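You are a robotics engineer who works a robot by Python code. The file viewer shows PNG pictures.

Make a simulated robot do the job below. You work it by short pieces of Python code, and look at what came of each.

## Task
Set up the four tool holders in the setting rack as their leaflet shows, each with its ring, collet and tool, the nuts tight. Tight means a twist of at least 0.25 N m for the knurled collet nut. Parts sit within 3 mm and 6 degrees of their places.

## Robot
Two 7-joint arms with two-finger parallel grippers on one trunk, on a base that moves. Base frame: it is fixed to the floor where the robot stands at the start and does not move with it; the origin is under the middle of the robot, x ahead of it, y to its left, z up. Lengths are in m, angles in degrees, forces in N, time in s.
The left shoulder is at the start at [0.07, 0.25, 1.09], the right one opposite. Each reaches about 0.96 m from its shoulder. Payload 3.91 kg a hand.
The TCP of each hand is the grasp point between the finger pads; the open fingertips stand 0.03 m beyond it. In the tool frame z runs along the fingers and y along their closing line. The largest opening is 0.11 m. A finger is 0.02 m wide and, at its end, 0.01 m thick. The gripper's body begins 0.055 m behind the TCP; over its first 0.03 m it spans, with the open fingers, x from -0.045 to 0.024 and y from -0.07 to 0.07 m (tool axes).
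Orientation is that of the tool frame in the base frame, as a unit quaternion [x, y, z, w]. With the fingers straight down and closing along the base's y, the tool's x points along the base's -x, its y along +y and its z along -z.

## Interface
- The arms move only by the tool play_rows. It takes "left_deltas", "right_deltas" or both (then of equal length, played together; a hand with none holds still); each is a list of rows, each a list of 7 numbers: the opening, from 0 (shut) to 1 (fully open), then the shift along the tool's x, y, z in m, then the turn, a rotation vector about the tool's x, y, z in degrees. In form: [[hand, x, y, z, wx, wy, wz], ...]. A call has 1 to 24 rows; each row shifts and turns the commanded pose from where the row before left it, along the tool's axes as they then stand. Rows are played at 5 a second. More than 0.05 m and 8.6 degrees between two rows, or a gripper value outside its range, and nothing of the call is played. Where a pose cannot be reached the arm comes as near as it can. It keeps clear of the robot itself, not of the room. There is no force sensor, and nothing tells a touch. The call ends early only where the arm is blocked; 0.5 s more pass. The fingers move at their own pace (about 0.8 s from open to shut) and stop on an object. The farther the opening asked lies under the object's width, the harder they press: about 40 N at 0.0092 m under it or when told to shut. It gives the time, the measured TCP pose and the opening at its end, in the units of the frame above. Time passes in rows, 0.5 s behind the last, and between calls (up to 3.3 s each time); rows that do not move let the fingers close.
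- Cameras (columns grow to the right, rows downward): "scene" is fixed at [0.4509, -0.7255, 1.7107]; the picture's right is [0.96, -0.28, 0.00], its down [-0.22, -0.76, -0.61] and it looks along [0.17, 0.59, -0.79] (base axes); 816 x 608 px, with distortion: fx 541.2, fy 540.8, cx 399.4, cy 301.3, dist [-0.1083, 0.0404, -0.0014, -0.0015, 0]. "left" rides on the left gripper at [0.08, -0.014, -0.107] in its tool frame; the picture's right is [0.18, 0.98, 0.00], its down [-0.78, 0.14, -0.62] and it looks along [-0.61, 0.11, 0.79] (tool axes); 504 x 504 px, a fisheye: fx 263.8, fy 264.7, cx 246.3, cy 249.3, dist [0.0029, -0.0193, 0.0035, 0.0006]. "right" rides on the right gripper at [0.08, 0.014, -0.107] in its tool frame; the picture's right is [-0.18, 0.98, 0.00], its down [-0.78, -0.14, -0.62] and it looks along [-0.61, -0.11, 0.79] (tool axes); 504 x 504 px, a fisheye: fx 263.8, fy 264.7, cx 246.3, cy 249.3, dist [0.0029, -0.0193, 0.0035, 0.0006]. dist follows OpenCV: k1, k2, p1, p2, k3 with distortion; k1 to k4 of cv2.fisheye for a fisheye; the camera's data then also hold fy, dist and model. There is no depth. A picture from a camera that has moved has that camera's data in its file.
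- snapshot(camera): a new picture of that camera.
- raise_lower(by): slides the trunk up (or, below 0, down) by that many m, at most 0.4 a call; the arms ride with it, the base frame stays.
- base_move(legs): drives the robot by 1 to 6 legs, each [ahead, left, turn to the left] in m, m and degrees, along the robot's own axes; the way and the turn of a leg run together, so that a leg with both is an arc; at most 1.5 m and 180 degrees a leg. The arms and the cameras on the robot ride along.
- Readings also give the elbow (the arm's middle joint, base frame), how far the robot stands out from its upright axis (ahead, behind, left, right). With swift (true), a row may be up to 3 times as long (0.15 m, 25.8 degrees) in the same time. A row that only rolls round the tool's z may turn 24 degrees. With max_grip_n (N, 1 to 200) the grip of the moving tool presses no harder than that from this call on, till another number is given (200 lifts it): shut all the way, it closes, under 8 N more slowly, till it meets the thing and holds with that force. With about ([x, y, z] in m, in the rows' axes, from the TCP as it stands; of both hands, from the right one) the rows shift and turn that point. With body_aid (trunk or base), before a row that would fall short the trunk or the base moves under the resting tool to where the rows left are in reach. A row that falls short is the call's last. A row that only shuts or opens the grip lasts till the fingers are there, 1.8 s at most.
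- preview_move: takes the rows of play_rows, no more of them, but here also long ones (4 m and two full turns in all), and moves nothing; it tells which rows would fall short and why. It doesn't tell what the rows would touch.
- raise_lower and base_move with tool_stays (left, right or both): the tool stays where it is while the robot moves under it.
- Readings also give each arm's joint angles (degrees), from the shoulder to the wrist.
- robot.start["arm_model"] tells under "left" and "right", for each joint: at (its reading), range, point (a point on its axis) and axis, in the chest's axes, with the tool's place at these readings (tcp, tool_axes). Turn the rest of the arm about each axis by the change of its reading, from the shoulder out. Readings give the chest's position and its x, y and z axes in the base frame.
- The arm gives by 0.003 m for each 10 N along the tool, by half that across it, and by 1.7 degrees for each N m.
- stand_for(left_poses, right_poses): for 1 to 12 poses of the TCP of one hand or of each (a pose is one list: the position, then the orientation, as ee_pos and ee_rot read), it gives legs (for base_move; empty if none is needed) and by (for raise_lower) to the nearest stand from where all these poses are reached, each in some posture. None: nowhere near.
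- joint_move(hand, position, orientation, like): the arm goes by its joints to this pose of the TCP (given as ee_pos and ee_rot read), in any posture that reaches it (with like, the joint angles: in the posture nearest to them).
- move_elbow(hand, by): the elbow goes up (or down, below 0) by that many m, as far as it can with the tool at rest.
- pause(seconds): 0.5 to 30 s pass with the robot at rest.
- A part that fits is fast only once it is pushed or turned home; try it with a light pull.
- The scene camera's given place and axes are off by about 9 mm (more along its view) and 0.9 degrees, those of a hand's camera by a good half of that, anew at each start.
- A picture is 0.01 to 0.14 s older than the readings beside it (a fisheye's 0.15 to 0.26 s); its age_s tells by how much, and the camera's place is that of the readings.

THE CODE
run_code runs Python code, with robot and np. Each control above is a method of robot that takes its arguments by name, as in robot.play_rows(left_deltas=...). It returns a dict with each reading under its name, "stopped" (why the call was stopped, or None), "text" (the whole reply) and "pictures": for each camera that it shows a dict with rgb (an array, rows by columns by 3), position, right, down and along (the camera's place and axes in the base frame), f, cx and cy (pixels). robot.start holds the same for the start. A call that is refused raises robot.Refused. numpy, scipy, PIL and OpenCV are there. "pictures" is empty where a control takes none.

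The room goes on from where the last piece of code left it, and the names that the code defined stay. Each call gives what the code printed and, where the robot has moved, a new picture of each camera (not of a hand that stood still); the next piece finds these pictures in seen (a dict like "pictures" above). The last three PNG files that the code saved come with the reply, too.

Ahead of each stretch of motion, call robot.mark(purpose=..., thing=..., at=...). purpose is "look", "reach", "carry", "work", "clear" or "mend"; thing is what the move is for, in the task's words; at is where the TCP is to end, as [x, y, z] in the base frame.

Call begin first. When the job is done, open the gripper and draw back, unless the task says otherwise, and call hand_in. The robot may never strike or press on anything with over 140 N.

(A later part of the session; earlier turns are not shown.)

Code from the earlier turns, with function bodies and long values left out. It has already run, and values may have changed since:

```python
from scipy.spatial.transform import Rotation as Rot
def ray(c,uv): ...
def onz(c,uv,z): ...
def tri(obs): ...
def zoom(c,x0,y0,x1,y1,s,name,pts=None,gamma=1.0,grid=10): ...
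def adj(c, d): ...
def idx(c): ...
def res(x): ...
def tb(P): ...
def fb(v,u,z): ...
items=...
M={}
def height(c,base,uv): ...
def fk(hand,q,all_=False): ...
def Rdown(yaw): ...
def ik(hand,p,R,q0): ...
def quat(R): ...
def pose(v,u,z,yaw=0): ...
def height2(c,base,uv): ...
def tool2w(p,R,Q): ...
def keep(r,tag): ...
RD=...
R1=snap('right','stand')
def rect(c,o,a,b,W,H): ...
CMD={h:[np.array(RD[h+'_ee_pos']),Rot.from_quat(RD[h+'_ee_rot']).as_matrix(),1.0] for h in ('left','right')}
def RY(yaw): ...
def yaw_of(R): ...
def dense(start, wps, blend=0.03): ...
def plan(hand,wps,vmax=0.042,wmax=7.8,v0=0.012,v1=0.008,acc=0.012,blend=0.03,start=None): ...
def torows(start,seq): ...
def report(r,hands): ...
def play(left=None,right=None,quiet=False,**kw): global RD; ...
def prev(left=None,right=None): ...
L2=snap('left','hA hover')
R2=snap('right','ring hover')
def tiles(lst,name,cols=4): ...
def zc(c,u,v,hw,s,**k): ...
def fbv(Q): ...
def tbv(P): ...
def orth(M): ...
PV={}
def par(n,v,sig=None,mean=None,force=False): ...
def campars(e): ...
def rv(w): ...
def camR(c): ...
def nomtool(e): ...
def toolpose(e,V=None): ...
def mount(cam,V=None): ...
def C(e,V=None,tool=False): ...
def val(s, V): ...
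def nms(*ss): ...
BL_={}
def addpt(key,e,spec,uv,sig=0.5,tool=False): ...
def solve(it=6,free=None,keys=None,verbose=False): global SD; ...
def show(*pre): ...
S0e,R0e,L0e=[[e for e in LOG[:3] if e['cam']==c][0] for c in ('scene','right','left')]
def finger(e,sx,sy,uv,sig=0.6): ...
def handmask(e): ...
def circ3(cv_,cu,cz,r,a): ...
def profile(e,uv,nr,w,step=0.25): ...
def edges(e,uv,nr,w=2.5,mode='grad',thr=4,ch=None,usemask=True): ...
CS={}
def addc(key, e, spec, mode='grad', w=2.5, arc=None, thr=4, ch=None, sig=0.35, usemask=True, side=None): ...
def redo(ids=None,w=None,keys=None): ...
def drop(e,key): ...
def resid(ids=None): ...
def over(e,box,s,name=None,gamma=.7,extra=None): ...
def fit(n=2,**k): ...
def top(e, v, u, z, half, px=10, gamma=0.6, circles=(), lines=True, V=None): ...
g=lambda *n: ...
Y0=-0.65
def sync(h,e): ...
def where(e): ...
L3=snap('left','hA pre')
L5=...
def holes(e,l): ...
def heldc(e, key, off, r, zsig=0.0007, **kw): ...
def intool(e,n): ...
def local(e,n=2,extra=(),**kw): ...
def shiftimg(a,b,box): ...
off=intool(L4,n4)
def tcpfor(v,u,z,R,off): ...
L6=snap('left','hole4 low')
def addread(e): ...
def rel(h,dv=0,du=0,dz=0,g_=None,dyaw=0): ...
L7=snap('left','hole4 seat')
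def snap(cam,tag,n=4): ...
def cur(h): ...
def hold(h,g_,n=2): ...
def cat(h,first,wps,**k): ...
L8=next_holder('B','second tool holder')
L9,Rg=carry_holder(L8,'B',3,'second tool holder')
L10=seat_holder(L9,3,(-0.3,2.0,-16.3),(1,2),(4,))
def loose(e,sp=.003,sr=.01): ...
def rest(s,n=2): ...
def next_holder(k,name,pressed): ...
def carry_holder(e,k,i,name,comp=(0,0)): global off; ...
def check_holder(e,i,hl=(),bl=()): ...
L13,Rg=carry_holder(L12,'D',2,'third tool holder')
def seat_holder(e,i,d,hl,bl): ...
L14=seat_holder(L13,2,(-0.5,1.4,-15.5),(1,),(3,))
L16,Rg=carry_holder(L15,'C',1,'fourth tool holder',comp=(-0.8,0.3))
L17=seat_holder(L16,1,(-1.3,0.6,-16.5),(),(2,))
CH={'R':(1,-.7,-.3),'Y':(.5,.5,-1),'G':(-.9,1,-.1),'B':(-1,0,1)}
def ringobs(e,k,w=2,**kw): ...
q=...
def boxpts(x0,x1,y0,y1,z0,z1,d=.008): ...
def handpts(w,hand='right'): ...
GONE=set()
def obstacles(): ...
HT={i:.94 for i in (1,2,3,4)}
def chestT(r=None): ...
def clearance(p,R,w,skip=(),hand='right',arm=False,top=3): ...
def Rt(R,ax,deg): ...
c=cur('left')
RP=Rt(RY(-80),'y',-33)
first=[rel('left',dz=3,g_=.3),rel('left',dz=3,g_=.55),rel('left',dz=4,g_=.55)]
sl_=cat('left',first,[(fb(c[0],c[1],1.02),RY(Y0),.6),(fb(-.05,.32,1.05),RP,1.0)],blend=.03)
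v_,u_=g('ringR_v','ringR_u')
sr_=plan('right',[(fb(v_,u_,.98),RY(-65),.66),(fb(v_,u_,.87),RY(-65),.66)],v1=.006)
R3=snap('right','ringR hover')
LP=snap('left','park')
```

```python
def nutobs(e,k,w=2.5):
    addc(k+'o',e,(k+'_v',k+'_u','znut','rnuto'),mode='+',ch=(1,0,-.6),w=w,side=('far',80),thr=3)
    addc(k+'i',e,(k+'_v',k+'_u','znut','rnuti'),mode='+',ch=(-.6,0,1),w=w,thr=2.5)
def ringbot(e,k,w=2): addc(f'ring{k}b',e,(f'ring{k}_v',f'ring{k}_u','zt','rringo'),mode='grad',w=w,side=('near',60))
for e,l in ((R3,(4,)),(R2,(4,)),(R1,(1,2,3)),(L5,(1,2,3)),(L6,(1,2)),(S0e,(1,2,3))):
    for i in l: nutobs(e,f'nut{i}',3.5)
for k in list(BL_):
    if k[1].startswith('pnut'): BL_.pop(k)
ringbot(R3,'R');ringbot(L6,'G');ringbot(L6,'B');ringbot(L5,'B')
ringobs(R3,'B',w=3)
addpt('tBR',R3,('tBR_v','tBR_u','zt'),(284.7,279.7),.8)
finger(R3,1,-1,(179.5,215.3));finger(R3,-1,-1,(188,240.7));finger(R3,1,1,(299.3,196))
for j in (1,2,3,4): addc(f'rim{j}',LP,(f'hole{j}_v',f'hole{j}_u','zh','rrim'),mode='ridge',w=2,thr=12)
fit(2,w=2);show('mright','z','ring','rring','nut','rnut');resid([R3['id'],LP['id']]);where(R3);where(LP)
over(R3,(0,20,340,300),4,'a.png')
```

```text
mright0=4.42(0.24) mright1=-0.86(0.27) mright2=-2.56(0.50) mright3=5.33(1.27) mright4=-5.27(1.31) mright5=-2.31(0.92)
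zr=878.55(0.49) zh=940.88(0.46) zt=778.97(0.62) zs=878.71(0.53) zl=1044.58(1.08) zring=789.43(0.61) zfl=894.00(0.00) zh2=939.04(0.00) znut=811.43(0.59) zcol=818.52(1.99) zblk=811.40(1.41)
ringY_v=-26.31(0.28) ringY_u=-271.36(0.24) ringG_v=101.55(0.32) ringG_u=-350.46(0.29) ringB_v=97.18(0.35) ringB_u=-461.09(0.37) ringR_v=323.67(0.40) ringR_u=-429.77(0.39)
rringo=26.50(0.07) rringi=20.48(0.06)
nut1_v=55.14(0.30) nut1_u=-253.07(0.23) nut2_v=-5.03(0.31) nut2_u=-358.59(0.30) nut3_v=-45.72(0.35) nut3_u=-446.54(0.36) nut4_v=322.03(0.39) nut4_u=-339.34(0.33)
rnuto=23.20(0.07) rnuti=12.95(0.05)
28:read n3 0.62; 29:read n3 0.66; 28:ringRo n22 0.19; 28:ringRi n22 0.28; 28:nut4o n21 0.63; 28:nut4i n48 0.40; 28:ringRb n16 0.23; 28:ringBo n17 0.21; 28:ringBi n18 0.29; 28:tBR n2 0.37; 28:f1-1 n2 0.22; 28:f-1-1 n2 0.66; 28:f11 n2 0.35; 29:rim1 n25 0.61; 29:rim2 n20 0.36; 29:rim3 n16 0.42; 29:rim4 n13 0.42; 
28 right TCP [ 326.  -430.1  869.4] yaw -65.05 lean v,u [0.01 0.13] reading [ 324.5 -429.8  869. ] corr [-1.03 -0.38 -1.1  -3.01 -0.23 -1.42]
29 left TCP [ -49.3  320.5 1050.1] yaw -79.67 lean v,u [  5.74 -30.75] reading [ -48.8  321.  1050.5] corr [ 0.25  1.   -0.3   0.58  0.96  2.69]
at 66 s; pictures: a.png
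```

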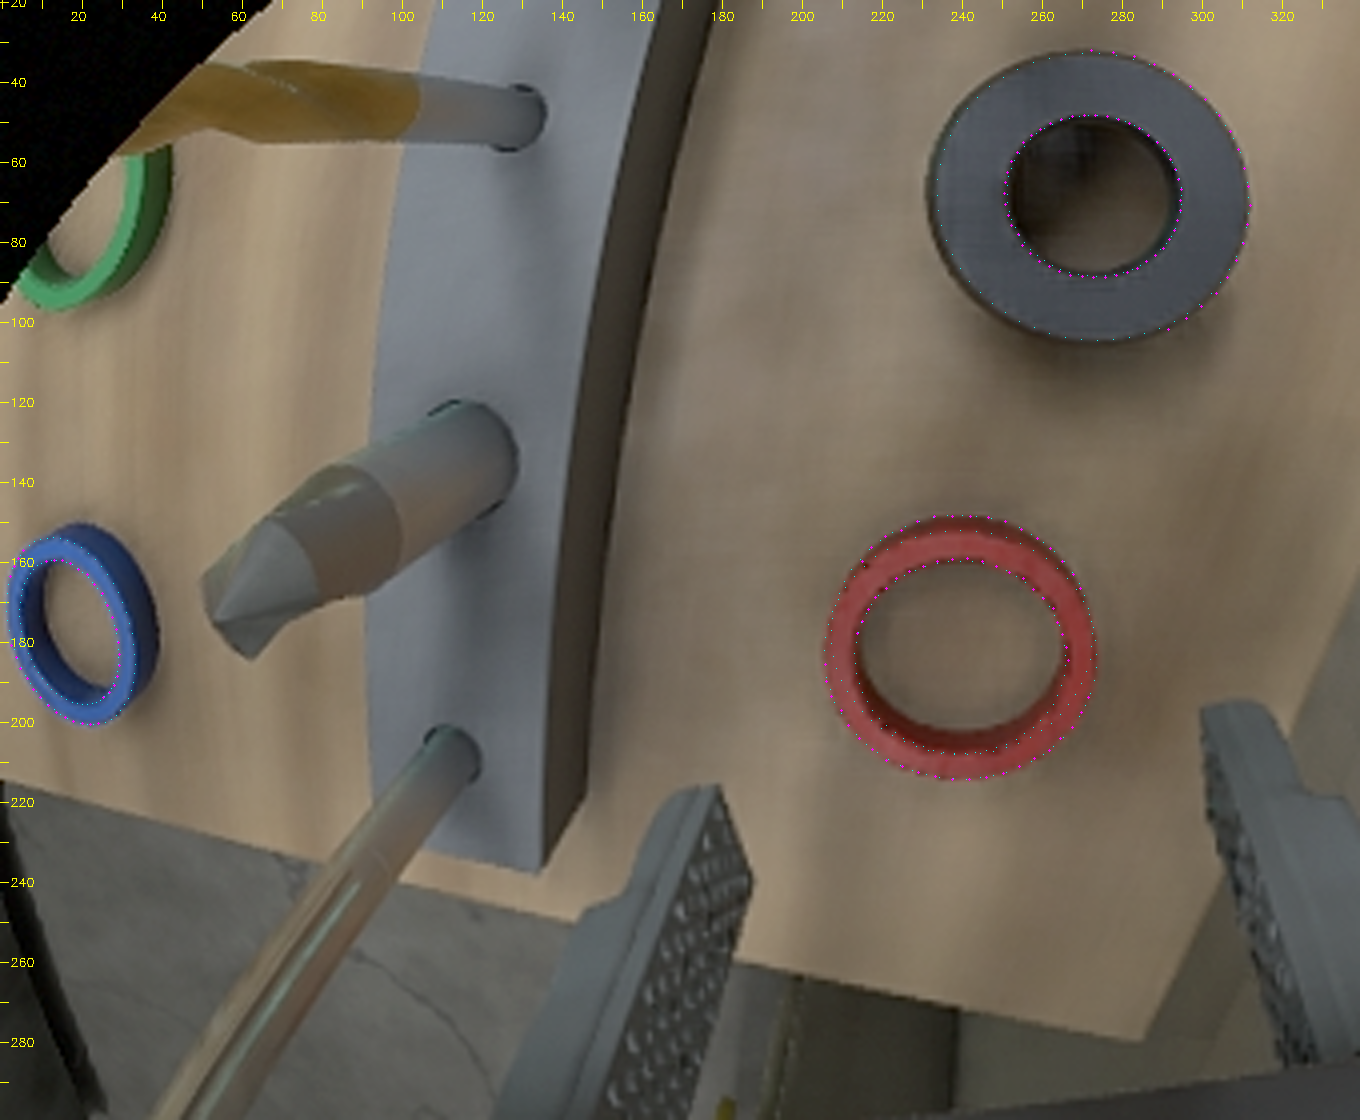

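```python
sync('right',R3);v_,u_=g('ringR_v','ringR_u')
r=play(right=rest(plan('right',[(fb(v_,u_,.84),RY(-65),.64),(fb(v_,u_,.8115),RY(-65),.62)],vmax=.02,v1=.004,acc=.008)))
R4=snap('right','ringR pre');ringobs(R4,'R',w=4);ringbot(R4,'R',3);nutobs(R4,'nut4',3);local(R4,w=2);where(R4);resid([R4['id']]);show('ringR')
over(R4,(120,20,380,300),4,'a.png')
```

```text
right t 67.2 tb [ 0.3222 -0.43    0.8108] yaw -65.2 err mm [-1.5 -0.2 -0.7] deg [ 0.08  0.21 -0.15] w 0.0688 q [72.0, 34.9, -96.3, 55.1, -92.8, 67.8, -93.2] elb [-0.0076 -0.5379  1.1424]
30 right TCP [ 323.4 -429.4  811. ] yaw -65.17 lean v,u [-0.21  0.01] reading [ 322.2 -430.   810.8] corr [ 0.99  0.31 -0.75 -2.22 -0.5  -1.93]
30:read n3 1.31; 30:ringRo n22 0.27; 30:ringRi n22 1.06; 30:ringRb n16 0.17; 30:nut4o n21 0.20; 30:nut4i n48 1.13; 
ringR_v=323.67(0.00) ringR_u=-429.77(0.00)
at 67 s; pictures: scene, right, a.png
```

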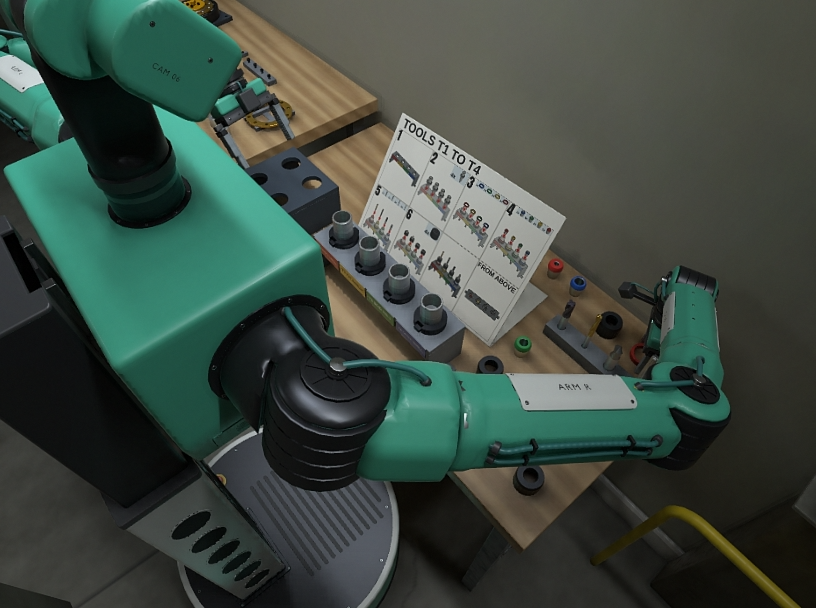

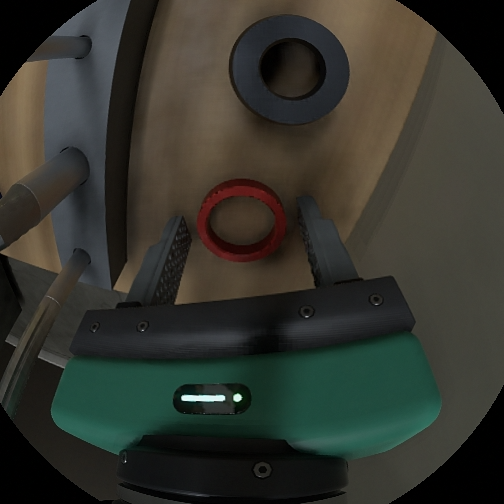

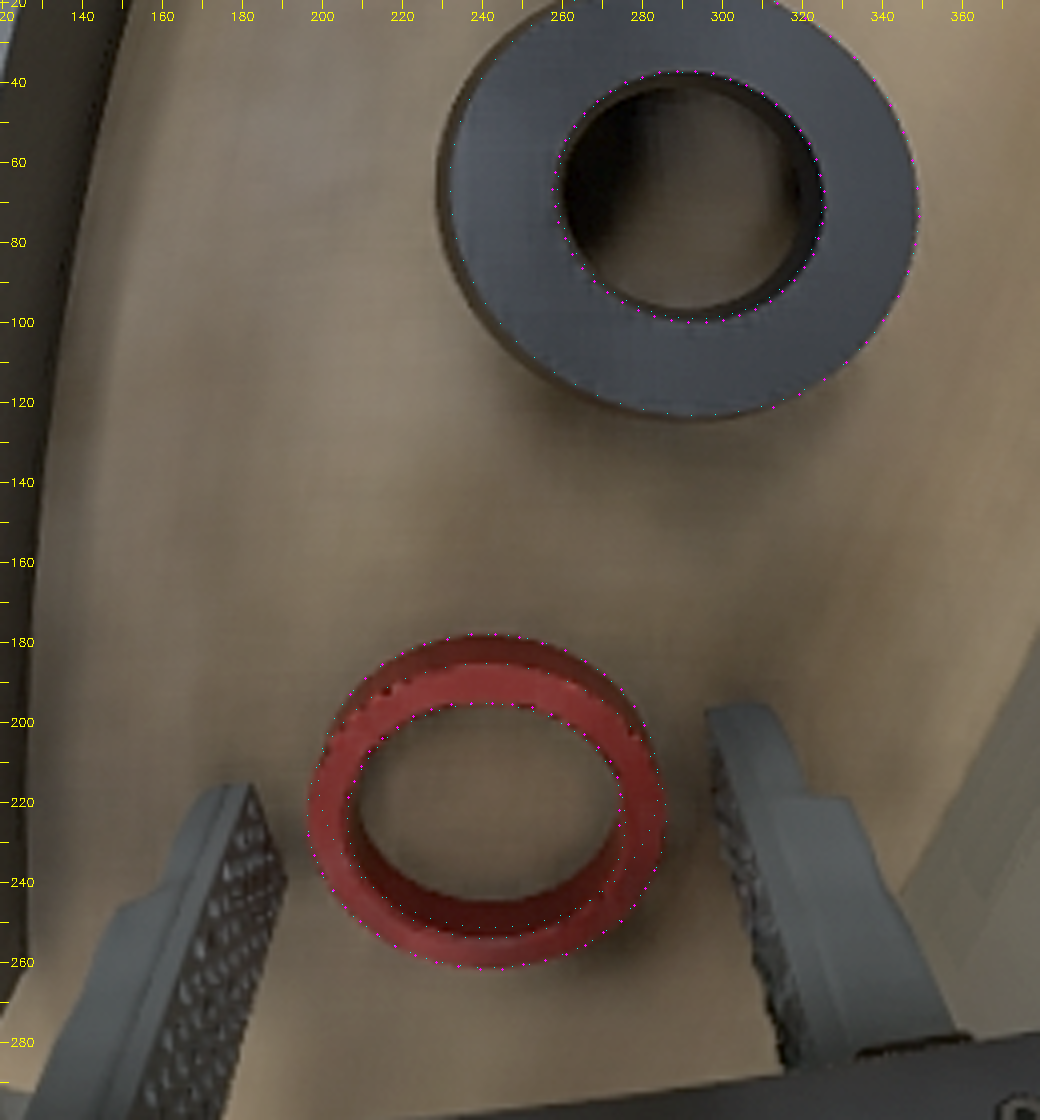

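```python
def ringobs(e,k,w=2,**kw):
    a=addc(f'ring{k}o',e,(f'ring{k}_v',f'ring{k}_u','zring','rringo'),mode='-',ch=CH[k],w=w,side=('far',75),**kw)
    b=addc(f'ring{k}i',e,(f'ring{k}_v',f'ring{k}_u','zring','rringi'),mode='+',ch=CH[k],w=w,side=('near',60),**kw)
    return a,b
for (i,k),(e,spec,kw) in list(CS.items()):
    if k.startswith('ring') and k.endswith('o'): ringobs(e,k[4])
fit(1,w=2);show('mright','z','ringR','rring','rnut');where(R4);resid([R4['id']])
def checkpath(seq,w,skip=(),hand='right'):
    return min((clearance(p,R,w,skip=skip,hand=hand,top=1)[0]+(i,) for i,(p,R,_) in enumerate(seq)))
def held_ring(e,k,off):
    p,R=toolpose(e);q=tbv(p+R@np.array(off))[0];n=f"H{e['id']}r"
    par(n+'_v',q[0],force=True);par(n+'_u',q[1],force=True);par(n+'_z',q[2],.0004,force=True)
    addc('heldo',e,(n+'_v',n+'_u',n+'_z','rringo'),mode='-',ch=CH[k],w=3,side=('far',75))
    addc('heldi',e,(n+'_v',n+'_u',n+'_z','rringi'),mode='+',ch=CH[k],w=3,side=('near',60))
    addc('heldb',e,(n+'_v',n+'_u',[n+'_z','zt',(-1,'zring')],'rringo'),mode='-',ch=CH[k],w=3,side=('near',60))
    return n
def unheld(e):
    for k in list(CS):
        if k[0]==e['id'] and k[1].startswith('held'): drop(e,k[1])
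GR=0.425
def grip_ring(e,k,name):
    global off,Rg
    sync('right',e);v_,u_=g(f'ring{k}_v',f'ring{k}_u');zg=cur('right')[2];Rg=CMD['right'][1];P=fb(v_,u_,zg)
    robot.mark(purpose='reach',thing=name,at=list(P))
    r=play(right=[(P,Rg,.52),(P,Rg,GR),(P,Rg,GR),(P,Rg,GR)])
    assert .05<r['right_gripper_width']<.056
    e2=snap('right',f'ring{k} gripped');n=held_ring(e2,k,(0,0,zg-PV['zring']));local(e2,w=2);off=intool(e2,n);print('off',off*1000);resid([e2['id']]);unheld(e2)
    GONE.add('ring'+k);return e2
R5=grip_ring(R4,'R','red ring')
def turned(R,yaw): return Rot.from_euler('z',yaw-yaw_of(R),degrees=True).as_matrix()@R
c=cur('right');Rp_=turned(Rg,-20);hv,hu=g('hole1_v','hole1_u')
HR=PV['zring']-PV['zt']
E=tcpfor(hv,hu,PV['zh']+HR+.005,Rp_,off)
seq=plan('right',[(fb(c[0],c[1],1.0),Rg,GR),(fb(.03,-.28,1.01),turned(Rg,-35),GR,.1),(np.r_[E[:2],1.01],Rp_,GR),(E,Rp_,GR)],v0=.006,v1=.004,acc=.009)
print(checkpath(seq,.053));prev(right=seq)
```

```text
mright0=4.58(0.24) mright1=-0.84(0.26) mright2=-2.71(0.49) mright3=5.36(1.21) mright4=-6.26(1.26) mright5=-2.21(0.92)
zr=878.68(0.49) zh=941.00(0.46) zt=779.56(0.58) zs=878.85(0.52) zl=1044.72(1.07) zring=790.42(0.57) zfl=894.00(0.00) zh2=939.04(0.00) znut=812.29(0.56) zcol=819.12(1.98) zblk=811.91(1.40)
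ringR_v=322.99(0.29) ringR_u=-429.49(0.33)
rringo=26.34(0.07) rringi=20.70(0.06)
rnuto=23.15(0.07) rnuti=13.07(0.04)
30 right TCP [ 322.7 -429.5  811.2] yaw -65.17 lean v,u [-0.18  0.03] reading [ 322.2 -430.   810.8] corr [ 0.39 -0.04 -0.54 -1.71 -0.74 -1.89]
30:read n3 0.60; 30:ringRo n20 0.35; 30:ringRi n16 0.58; 30:ringRb n16 0.22; 30:nut4o n21 0.20; 30:nut4i n48 0.45; 
right t 68.6 tb [ 0.3224 -0.43    0.811 ] yaw -65.0 err mm [-0.6 -0.5 -0.2] deg [-0.15 -0.35  0.12] w 0.0514 q [72.1, 34.9, -96.5, 55.4, -93.3, 67.7, -92.7] elb [-0.0046 -0.5404  1.1426]
off [ 0.3613 -0.29   20.5219]
31:read n3 0.30; 31:heldo n16 0.17; 31:heldi n15 0.48; 31:heldb n13 0.22; 
(8, 'finger', 'holder1', 26)
right 27 every row is in reach
at 69 s; pictures: scene, right
```

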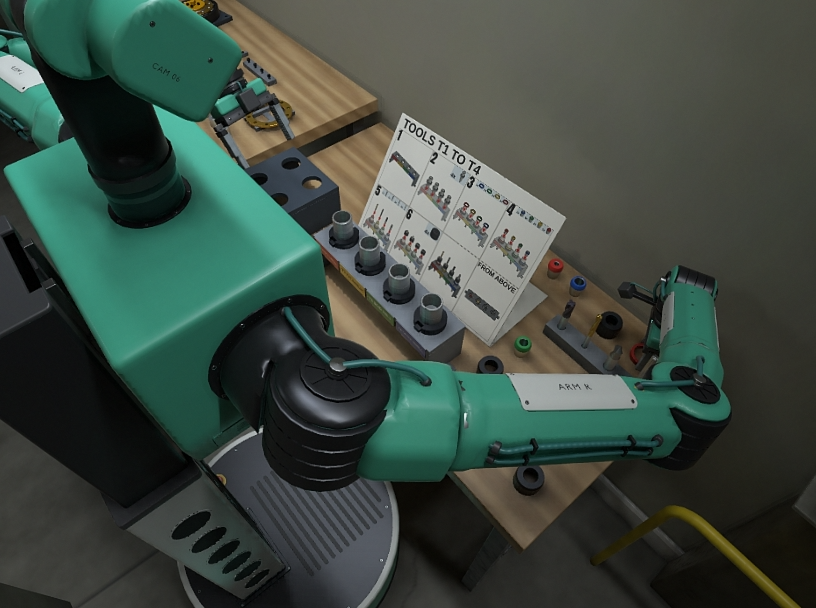

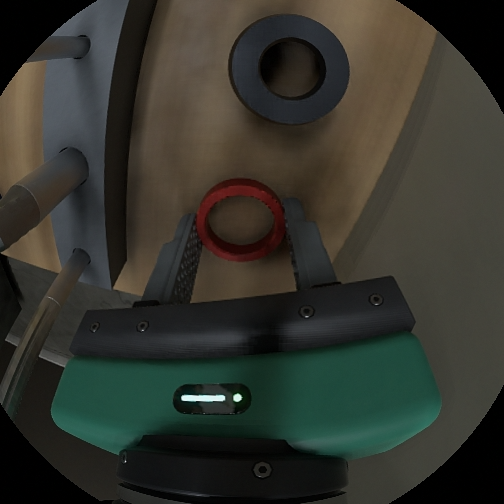

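```python
def go(hand,seq,n=2,**kw):
    # play a path; a short rest follows so that the pictures show the hand at rest
    if len(seq)+n<=24 or len(seq)>24: return play(**{hand:rest(seq,n)},**kw)
    play(**{hand:seq},quiet=True,**kw);return play(**{hand:[seq[-1]]},**kw)
seq=plan('right',[(fb(c[0],c[1],1.0),Rg,GR),(fb(.03,-.28,1.01),turned(Rg,-35),GR,.12),(np.r_[E[:2],1.01],Rp_,GR),(E,Rp_,GR)],vmax=.049,wmax=8.3,v0=.008,v1=.004,acc=.012)
print(len(seq),checkpath(seq[:-3],.053))
robot.mark(purpose='carry',thing='red ring',at=list(tcpfor(hv,hu,.904,Rp_,off)))
r=go('right',seq)
R6=snap('right','ringR over');n=held_ring(R6,'R',off)
addc('rb2',R6,('hole2_v','hole2_u','zh','rbore'),mode='+',w=4,thr=8);addc('rb3',R6,('hole3_v','hole3_u','zh','rbore'),mode='+',w=4,thr=8)
local(R6,w=2);where(R6);resid([R6['id']]);show(n,'hole1');print(intool(R6,n)*1000)
over(R6,(40,120,340,300),5,'a.png',extra=circ3(hv,hu,PV['zh'],PV['rbore'],np.linspace(0,6.28,40)))
```

```text
23 (25, 'body', 'wall', 0)
right t 74.6 tb [0.0011 0.1336 0.9764] yaw -19.9 err mm [-3.4 -3.2 -1. ] deg [ 0.38 -0.1   0.07] w 0.0515 q [82.8, -10.6, -96.3, 90.7, -97.4, 84.9, -58.0] elb [ 0.0591 -0.2327  1.2028]
32 right TCP [  1.8 134.7 976.5] yaw -19.94 lean v,u [0.09 0.27] reading [  1.1 133.6 976.4] corr [-0.89 -1.02 -0.1   3.67  0.41 -1.98]
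32:read n3 0.39; 32:heldo n14 0.49; 32:heldi n16 0.52; 32:heldb n14 0.33; 32:rb2 n20 0.12; 32:rb3 n21 0.29; 
H32r_v=1.53(0.23) H32r_u=134.77(0.25) H32r_z=955.61(0.28)
hole1_v=3.96(0.00) hole1_u=136.68(0.00)
[ 0.2649 -0.0941 20.8867]
at 75 s; pictures: scene, right, a.png
```

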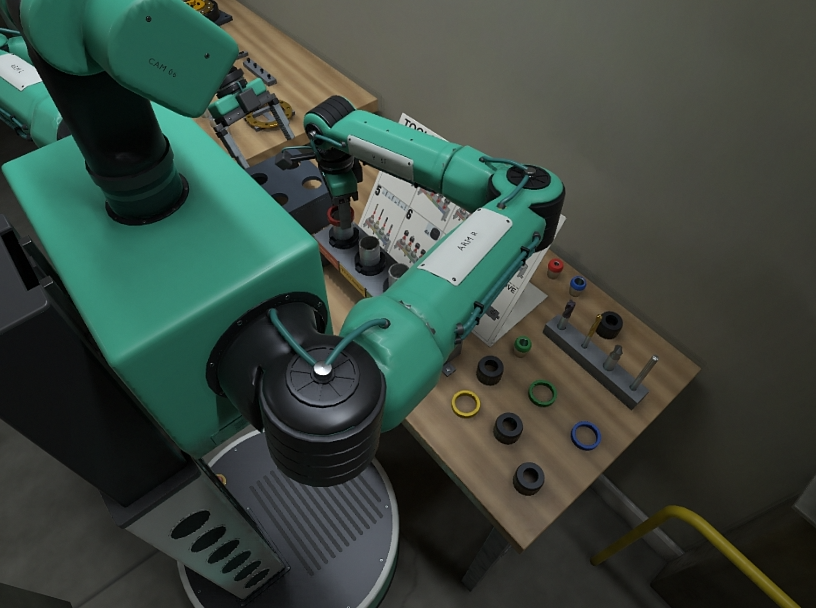

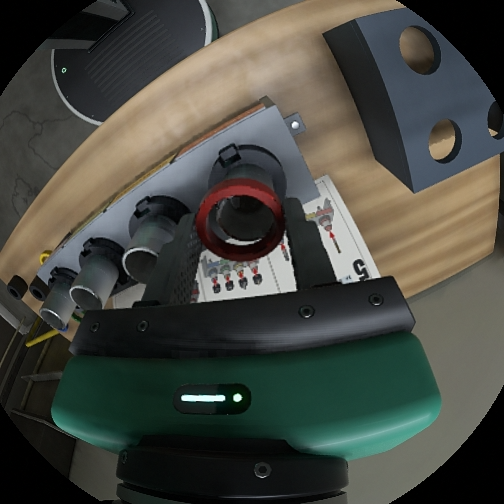

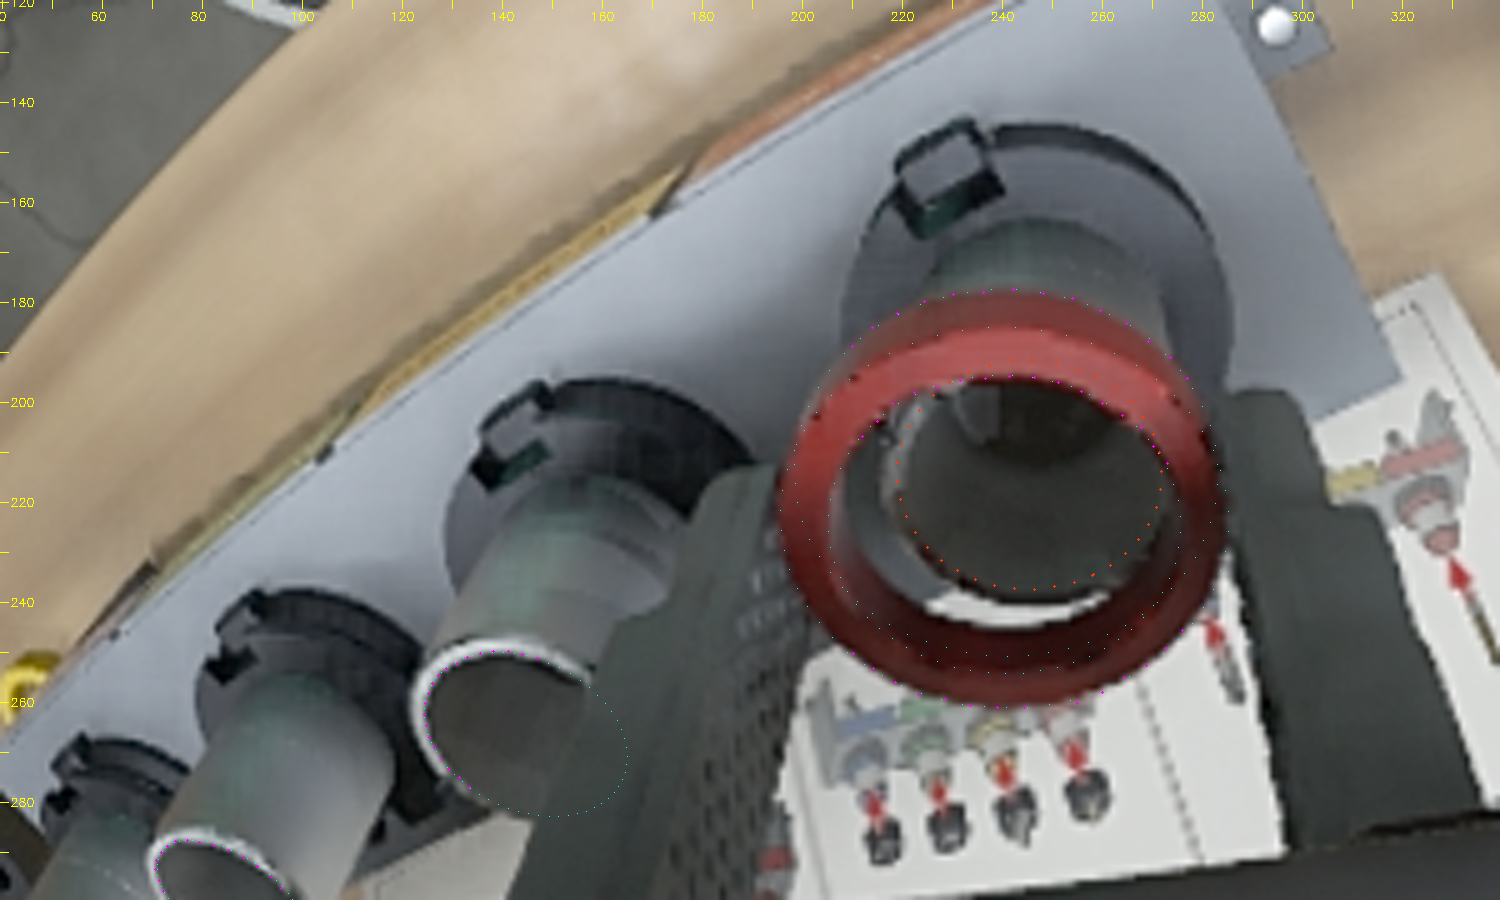

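```python
addpt('prackc',R6,('rackc_v','rackc_u','zr'),(319.8,195.6),.7);addpt('bolt',R6,('bolt_v','bolt_u','bolt_z'),(294.7,124.5),.7)
par('zflb',.8815);par('rflb',.0312);PV['zfl']=.8945
def flange(e,j,w=2.5,top_=True):
    c=C(e);cp=tbv(c['position'])[0];a0=np.degrees(np.arctan2(cp[1]-PV[f'hole{j}_u'],cp[0]-PV[f'hole{j}_v']))%360
    def arcs(hw):
        a=np.arange(a0-hw,a0+hw,1.);ok=(np.abs((a+90)%180-90)>22);out=[];i=0
        while i<len(a):
            if ok[i]:
                k=i
                while k+1<len(a) and ok[k+1]: k+=1
                if k-i>12: out.append((a[i],a[k]))
                i=k
            i+=1
        return out
    addc(f'flb{j}',e,(f'hole{j}_v',f'hole{j}_u','zflb','rflb'),mode='+',w=w,arc=arcs(70),thr=8)
    if top_: addc(f'flt{j}',e,(f'hole{j}_v',f'hole{j}_u','zfl','rfl'),mode='-',w=w,arc=arcs(55),thr=6)
for e,l in ((R6,(1,2,3)),(L9,(4,)),(L10,(4,)),(L13,(3,)),(L14,(3,)),(L16,(2,)),(L17,(2,))):
    for j in l: flange(e,j,top_=(e is R6 and j==1))
par('rro',.0193)
addc('ro1',R6,('hole1_v','hole1_u','zh','rro'),mode='+',w=2,side=('far',28),thr=20)
unheld(R6);fit(2,w=2);n=held_ring(R6,'R',off);local(R6,w=2);where(R6);resid([R6['id']]);show(n,'hole','z','rfl','rro','mright');print(intool(R6,n)*1000)
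over(R6,(40,120,340,300),5,'a.png',extra=circ3(hv,hu,PV['zh'],PV['rbore'],np.linspace(0,6.28,40)))
LPb=snap('left','ringR over');zoom(LPb,190,150,310,290,8,'b.png',gamma=.7)
```

```text
32 right TCP [  1.7 134.3 976. ] yaw -19.77 lean v,u [-0.02  0.14] reading [  1.1 133.6 976.4] corr [-0.87 -1.37 -0.56  0.86  1.3   0.95]
32:read n3 0.55; 32:rb2 n22 0.20; 32:rb3 n21 0.30; 32:prackc n2 0.13; 32:bolt n2 0.40; 32:flb1 n14 0.32; 32:flt1 n8 0.35; 32:flb2 n8 0.23; 32:flb3 n11 0.21; 32:ro1 n7 0.16; 32:heldo n15 0.50; 32:heldi n16 0.59; 32:heldb n15 0.30; 
H32r_v=1.28(0.17) H32r_u=134.26(0.14) H32r_z=955.09(0.24)
hole1_v=4.08(0.00) hole1_u=136.81(0.00) hole2_v=2.79(0.00) hole2_u=46.87(0.00) hole3_v=1.87(0.00) hole3_u=-43.13(0.00) hole4_v=0.64(0.00) hole4_u=-133.02(0.00)
zr=878.73(0.00) zh=941.07(0.00) zt=779.51(0.00) zs=878.82(0.00) zl=1044.74(0.00) zring=790.40(0.00) zfl=894.80(0.00) zh2=939.04(0.00) znut=812.25(0.00) zcol=819.12(0.00) zblk=811.87(0.00) zflb=879.28(0.00)
rfl=30.60(0.00) rflb=30.52(0.00)
rro=19.31(0.00)
mright0=4.43(0.00) mright1=-0.75(0.00) mright2=-2.60(0.00) mright3=6.24(0.00) mright4=-5.77(0.00) mright5=-2.22(0.00)
[ 0.3174 -0.2475 20.9437]
at 75 s; pictures: a.png, b.png
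```

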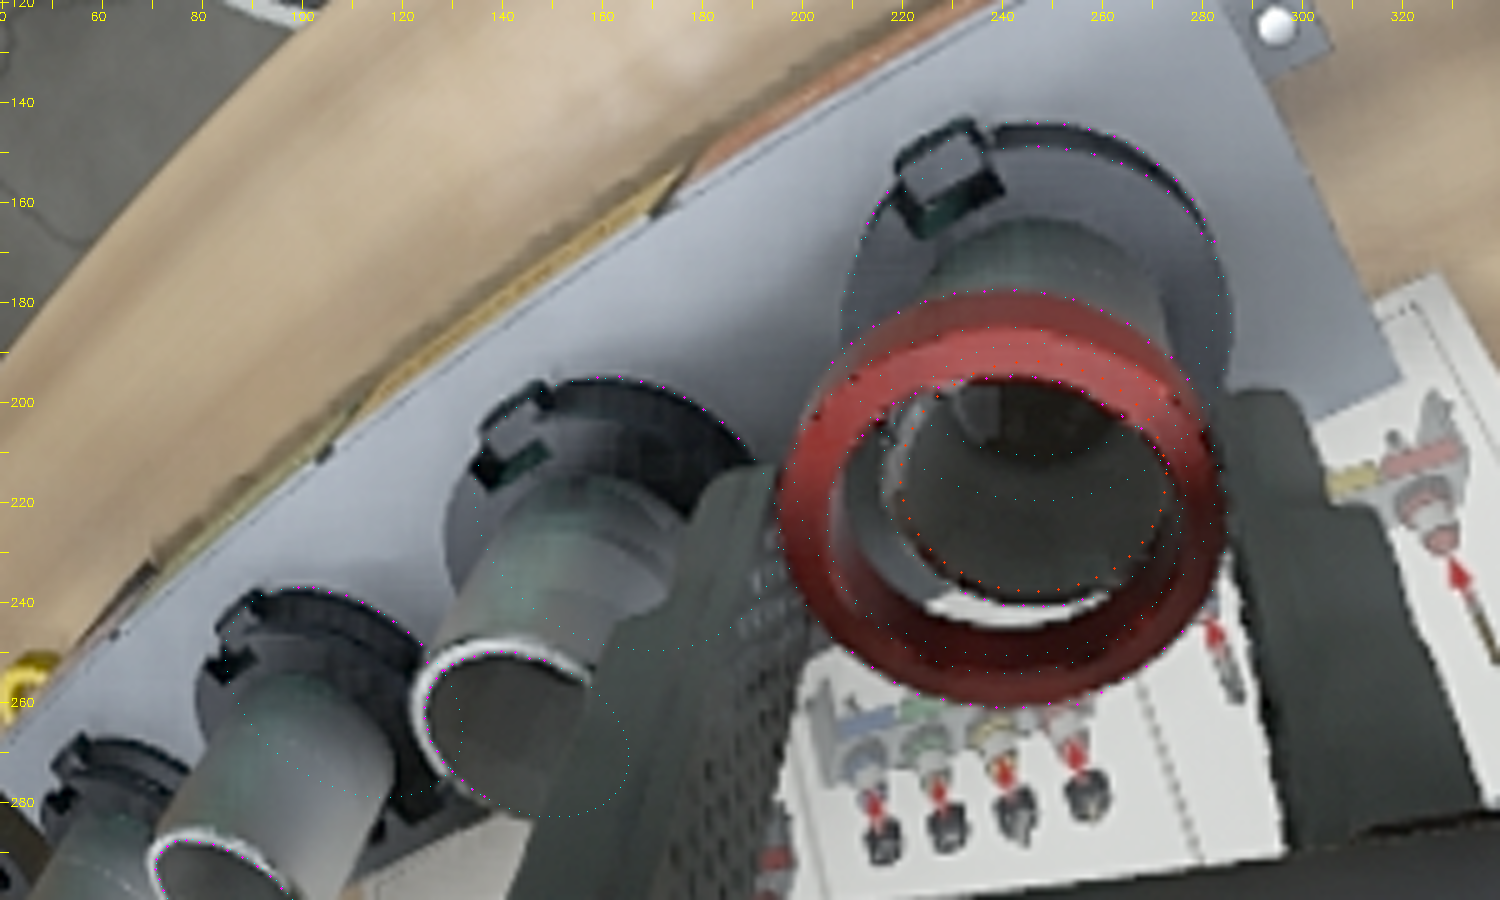

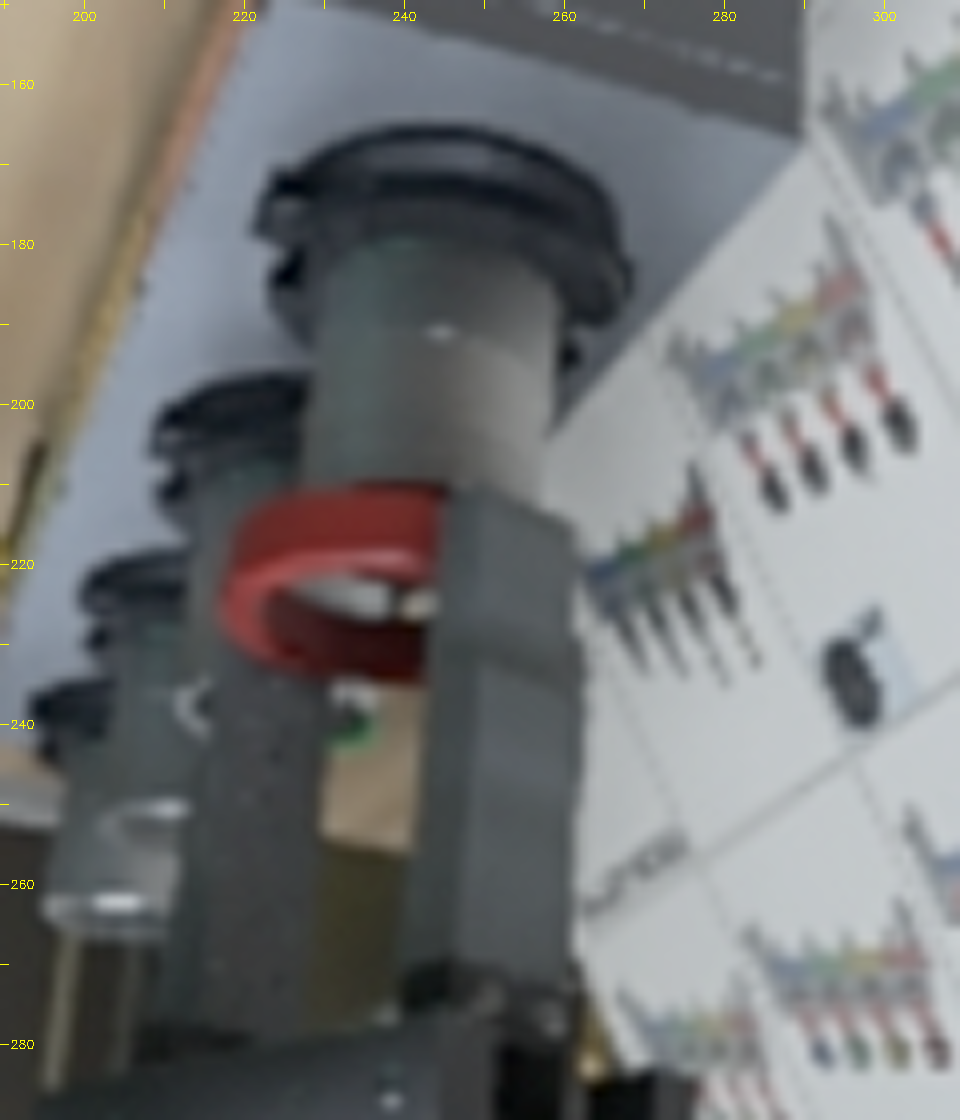

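```python
unheld(R6)
def landmarks(e,i,bores=(),fl=(),w=3):
    for j in bores: addc(f'rb{j}',e,(f'hole{j}_v',f'hole{j}_u','zh','rbore'),mode='+',w=w,thr=8)
    for j in fl: flange(e,j,w=w,top_=(j==i))
def look_ring(k,i,bores,fl,tag):
    e=snap('right',tag);n=held_ring(e,k,off);landmarks(e,i,bores,fl)
    addc(f'ro{i}',e,(f'hole{i}_v',f'hole{i}_u','zh','rro'),mode='+',w=2,side=('far',25),thr=20)
    local(e,w=1.5);where(e);resid([e['id']]);print('in tool',intool(e,n)*1000)
    d=np.array([PV[f'hole{i}_v']-PV[n+'_v'],PV[f'hole{i}_u']-PV[n+'_u'],PV['zh']-(PV[n+'_z']-(PV['zring']-PV['zt']))])*1000;print('to go (ring bottom to rim)',d)
    over(e,(100,120,400,300),4,'a.png',extra=circ3(*g(f'hole{i}_v',f'hole{i}_u','zh','rbore'),np.linspace(0,6.28,40)));unheld(e)
    return e,d
r=go('right',plan('right',[rel('right',2.8,2.55,-1.2)],vmax=.003))
R7,d=look_ring('R',1,(2,3),(1,2,3),'ringR centred')
```

```text
right t 75.5 tb [0.0031 0.1367 0.9749] yaw -19.9 err mm [-4.2 -2.7 -1.3] deg [ 0.38 -0.1   0.07] w 0.0515 q [82.7, -10.9, -96.3, 89.9, -97.4, 84.8, -58.5] elb [ 0.0571 -0.2311  1.2015]
34 right TCP [  3.8 136.6 975.3] yaw -19.69 lean v,u [0.11 0.26] reading [  3.1 136.7 974.9] corr [-0.92 -0.72 -1.29  1.52 -0.17  2.04]
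34:read n3 0.54; 34:heldo n14 0.41; 34:heldi n16 0.56; 34:heldb n15 0.21; 34:rb2 n22 0.25; 34:rb3 n21 0.19; 34:flb1 n14 0.19; 34:flt1 n8 0.52; 34:flb2 n8 0.21; 34:flb3 n9 0.13; 34:ro1 n6 0.22; 
in tool [ 0.5122 -0.1956 20.4523]
to go (ring bottom to rim) [ 0.7788  0.1321 -2.8451]
at 76 s; pictures: scene, right, a.png
```

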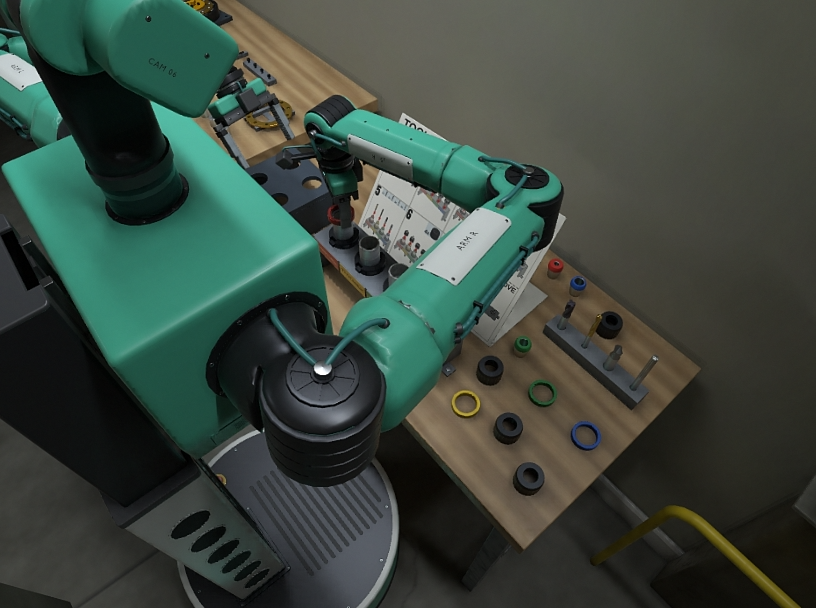

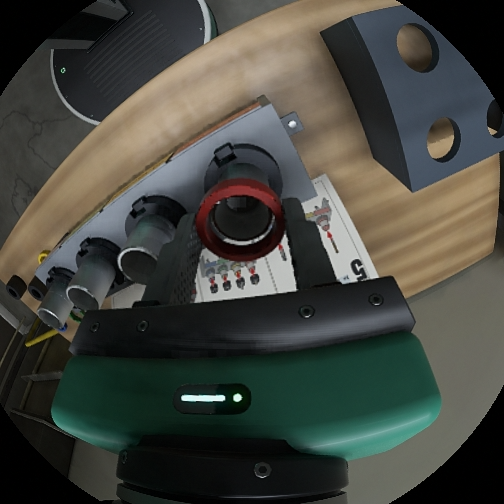

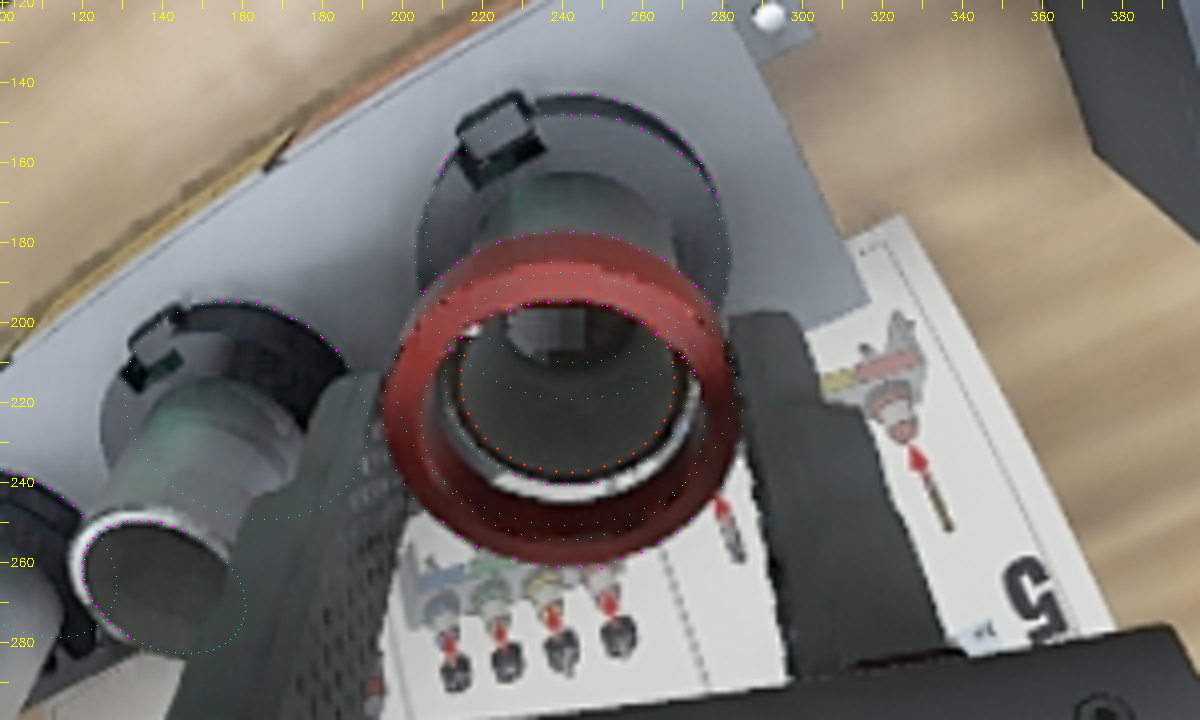

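```python
def zerr(h='right'): return (RD[h+'_ee_pos'][2]-CMD[h][0][2])*1000
def place_ring(k,i,d,bores,fl):
    z0=zerr()
    play(right=plan('right',[rel('right',d[0],d[1],-1.2),rel('right',d[0],d[1],d[2]-6)],vmax=.004,v0=.002,v1=.006,blend=.0005))
    if zerr()-z0>3: print('BLOCKED');return None
    tot=(PV['zh']-PV['zfl'])*1000-6+1.5
    play(right=plan('right',[rel('right',0,0,-tot)],vmax=.012,v0=.008,v1=.003,acc=.004))
    print('give',zerr()-z0)
    e=snap('right',f'ring{k} down');n=held_ring(e,k,off);landmarks(e,i,tuple(bores)+(i,),[j for j in fl if j!=i]);local(e,w=1.5);where(e);resid([e['id']])
    show(n,f'hole{i}','zfl');print('in tool',intool(e,n)*1000);over(e,(100,120,400,300),4,'a.png');unheld(e);return e
R8=place_ring('R',1,d,(2,),(2,3))
LPb=snap('left','ringR down');zoom(LPb,190,150,310,290,6,'b.png',gamma=.7)
```

```text
right t 76.4 tb [0.0052 0.1376 0.9678] yaw -19.9 err mm [-2.9 -2.   0.5] deg [ 0.38 -0.1   0.07] w 0.0515 q [82.1, -11.0, -96.9, 89.4, -97.9, 84.3, -58.7] elb [ 0.0553 -0.2302  1.197 ]
right t 78.0 tb [0.005  0.1374 0.9274] yaw -19.7 err mm [-3.  -2.1  1.8] deg [ 0.16 -0.1   0.3 ] w 0.0515 q [79.1, -11.5, -100.3, 87.4, -100.6, 81.5, -59.4] elb [ 0.0493 -0.2282  1.1783]
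give 3.1185142584349013
35 right TCP [  4.7 136.9 926.7] yaw -19.45 lean v,u [0.09 0.03] reading [  5.  137.4 927.4] corr [-0.23  0.45 -0.36 -0.64 -0.51  5.13]
35:read n3 0.92; 35:heldi n16 0.50; 35:heldb n15 0.19; 35:rb2 n13 0.19; 35:rb1 n42 0.26; 35:flb2 n6 0.36; 35:flb3 n9 0.22; 
H35r_v=4.08(0.19) H35r_u=136.78(0.15) H35r_z=906.40(0.38)
hole1_v=4.08(0.00) hole1_u=136.81(0.00)
zfl=894.80(0.00) zflb=879.28(0.00)
in tool [ 0.5647 -0.3002 20.2846]
at 78 s; pictures: scene, right, a.png, b.png
```

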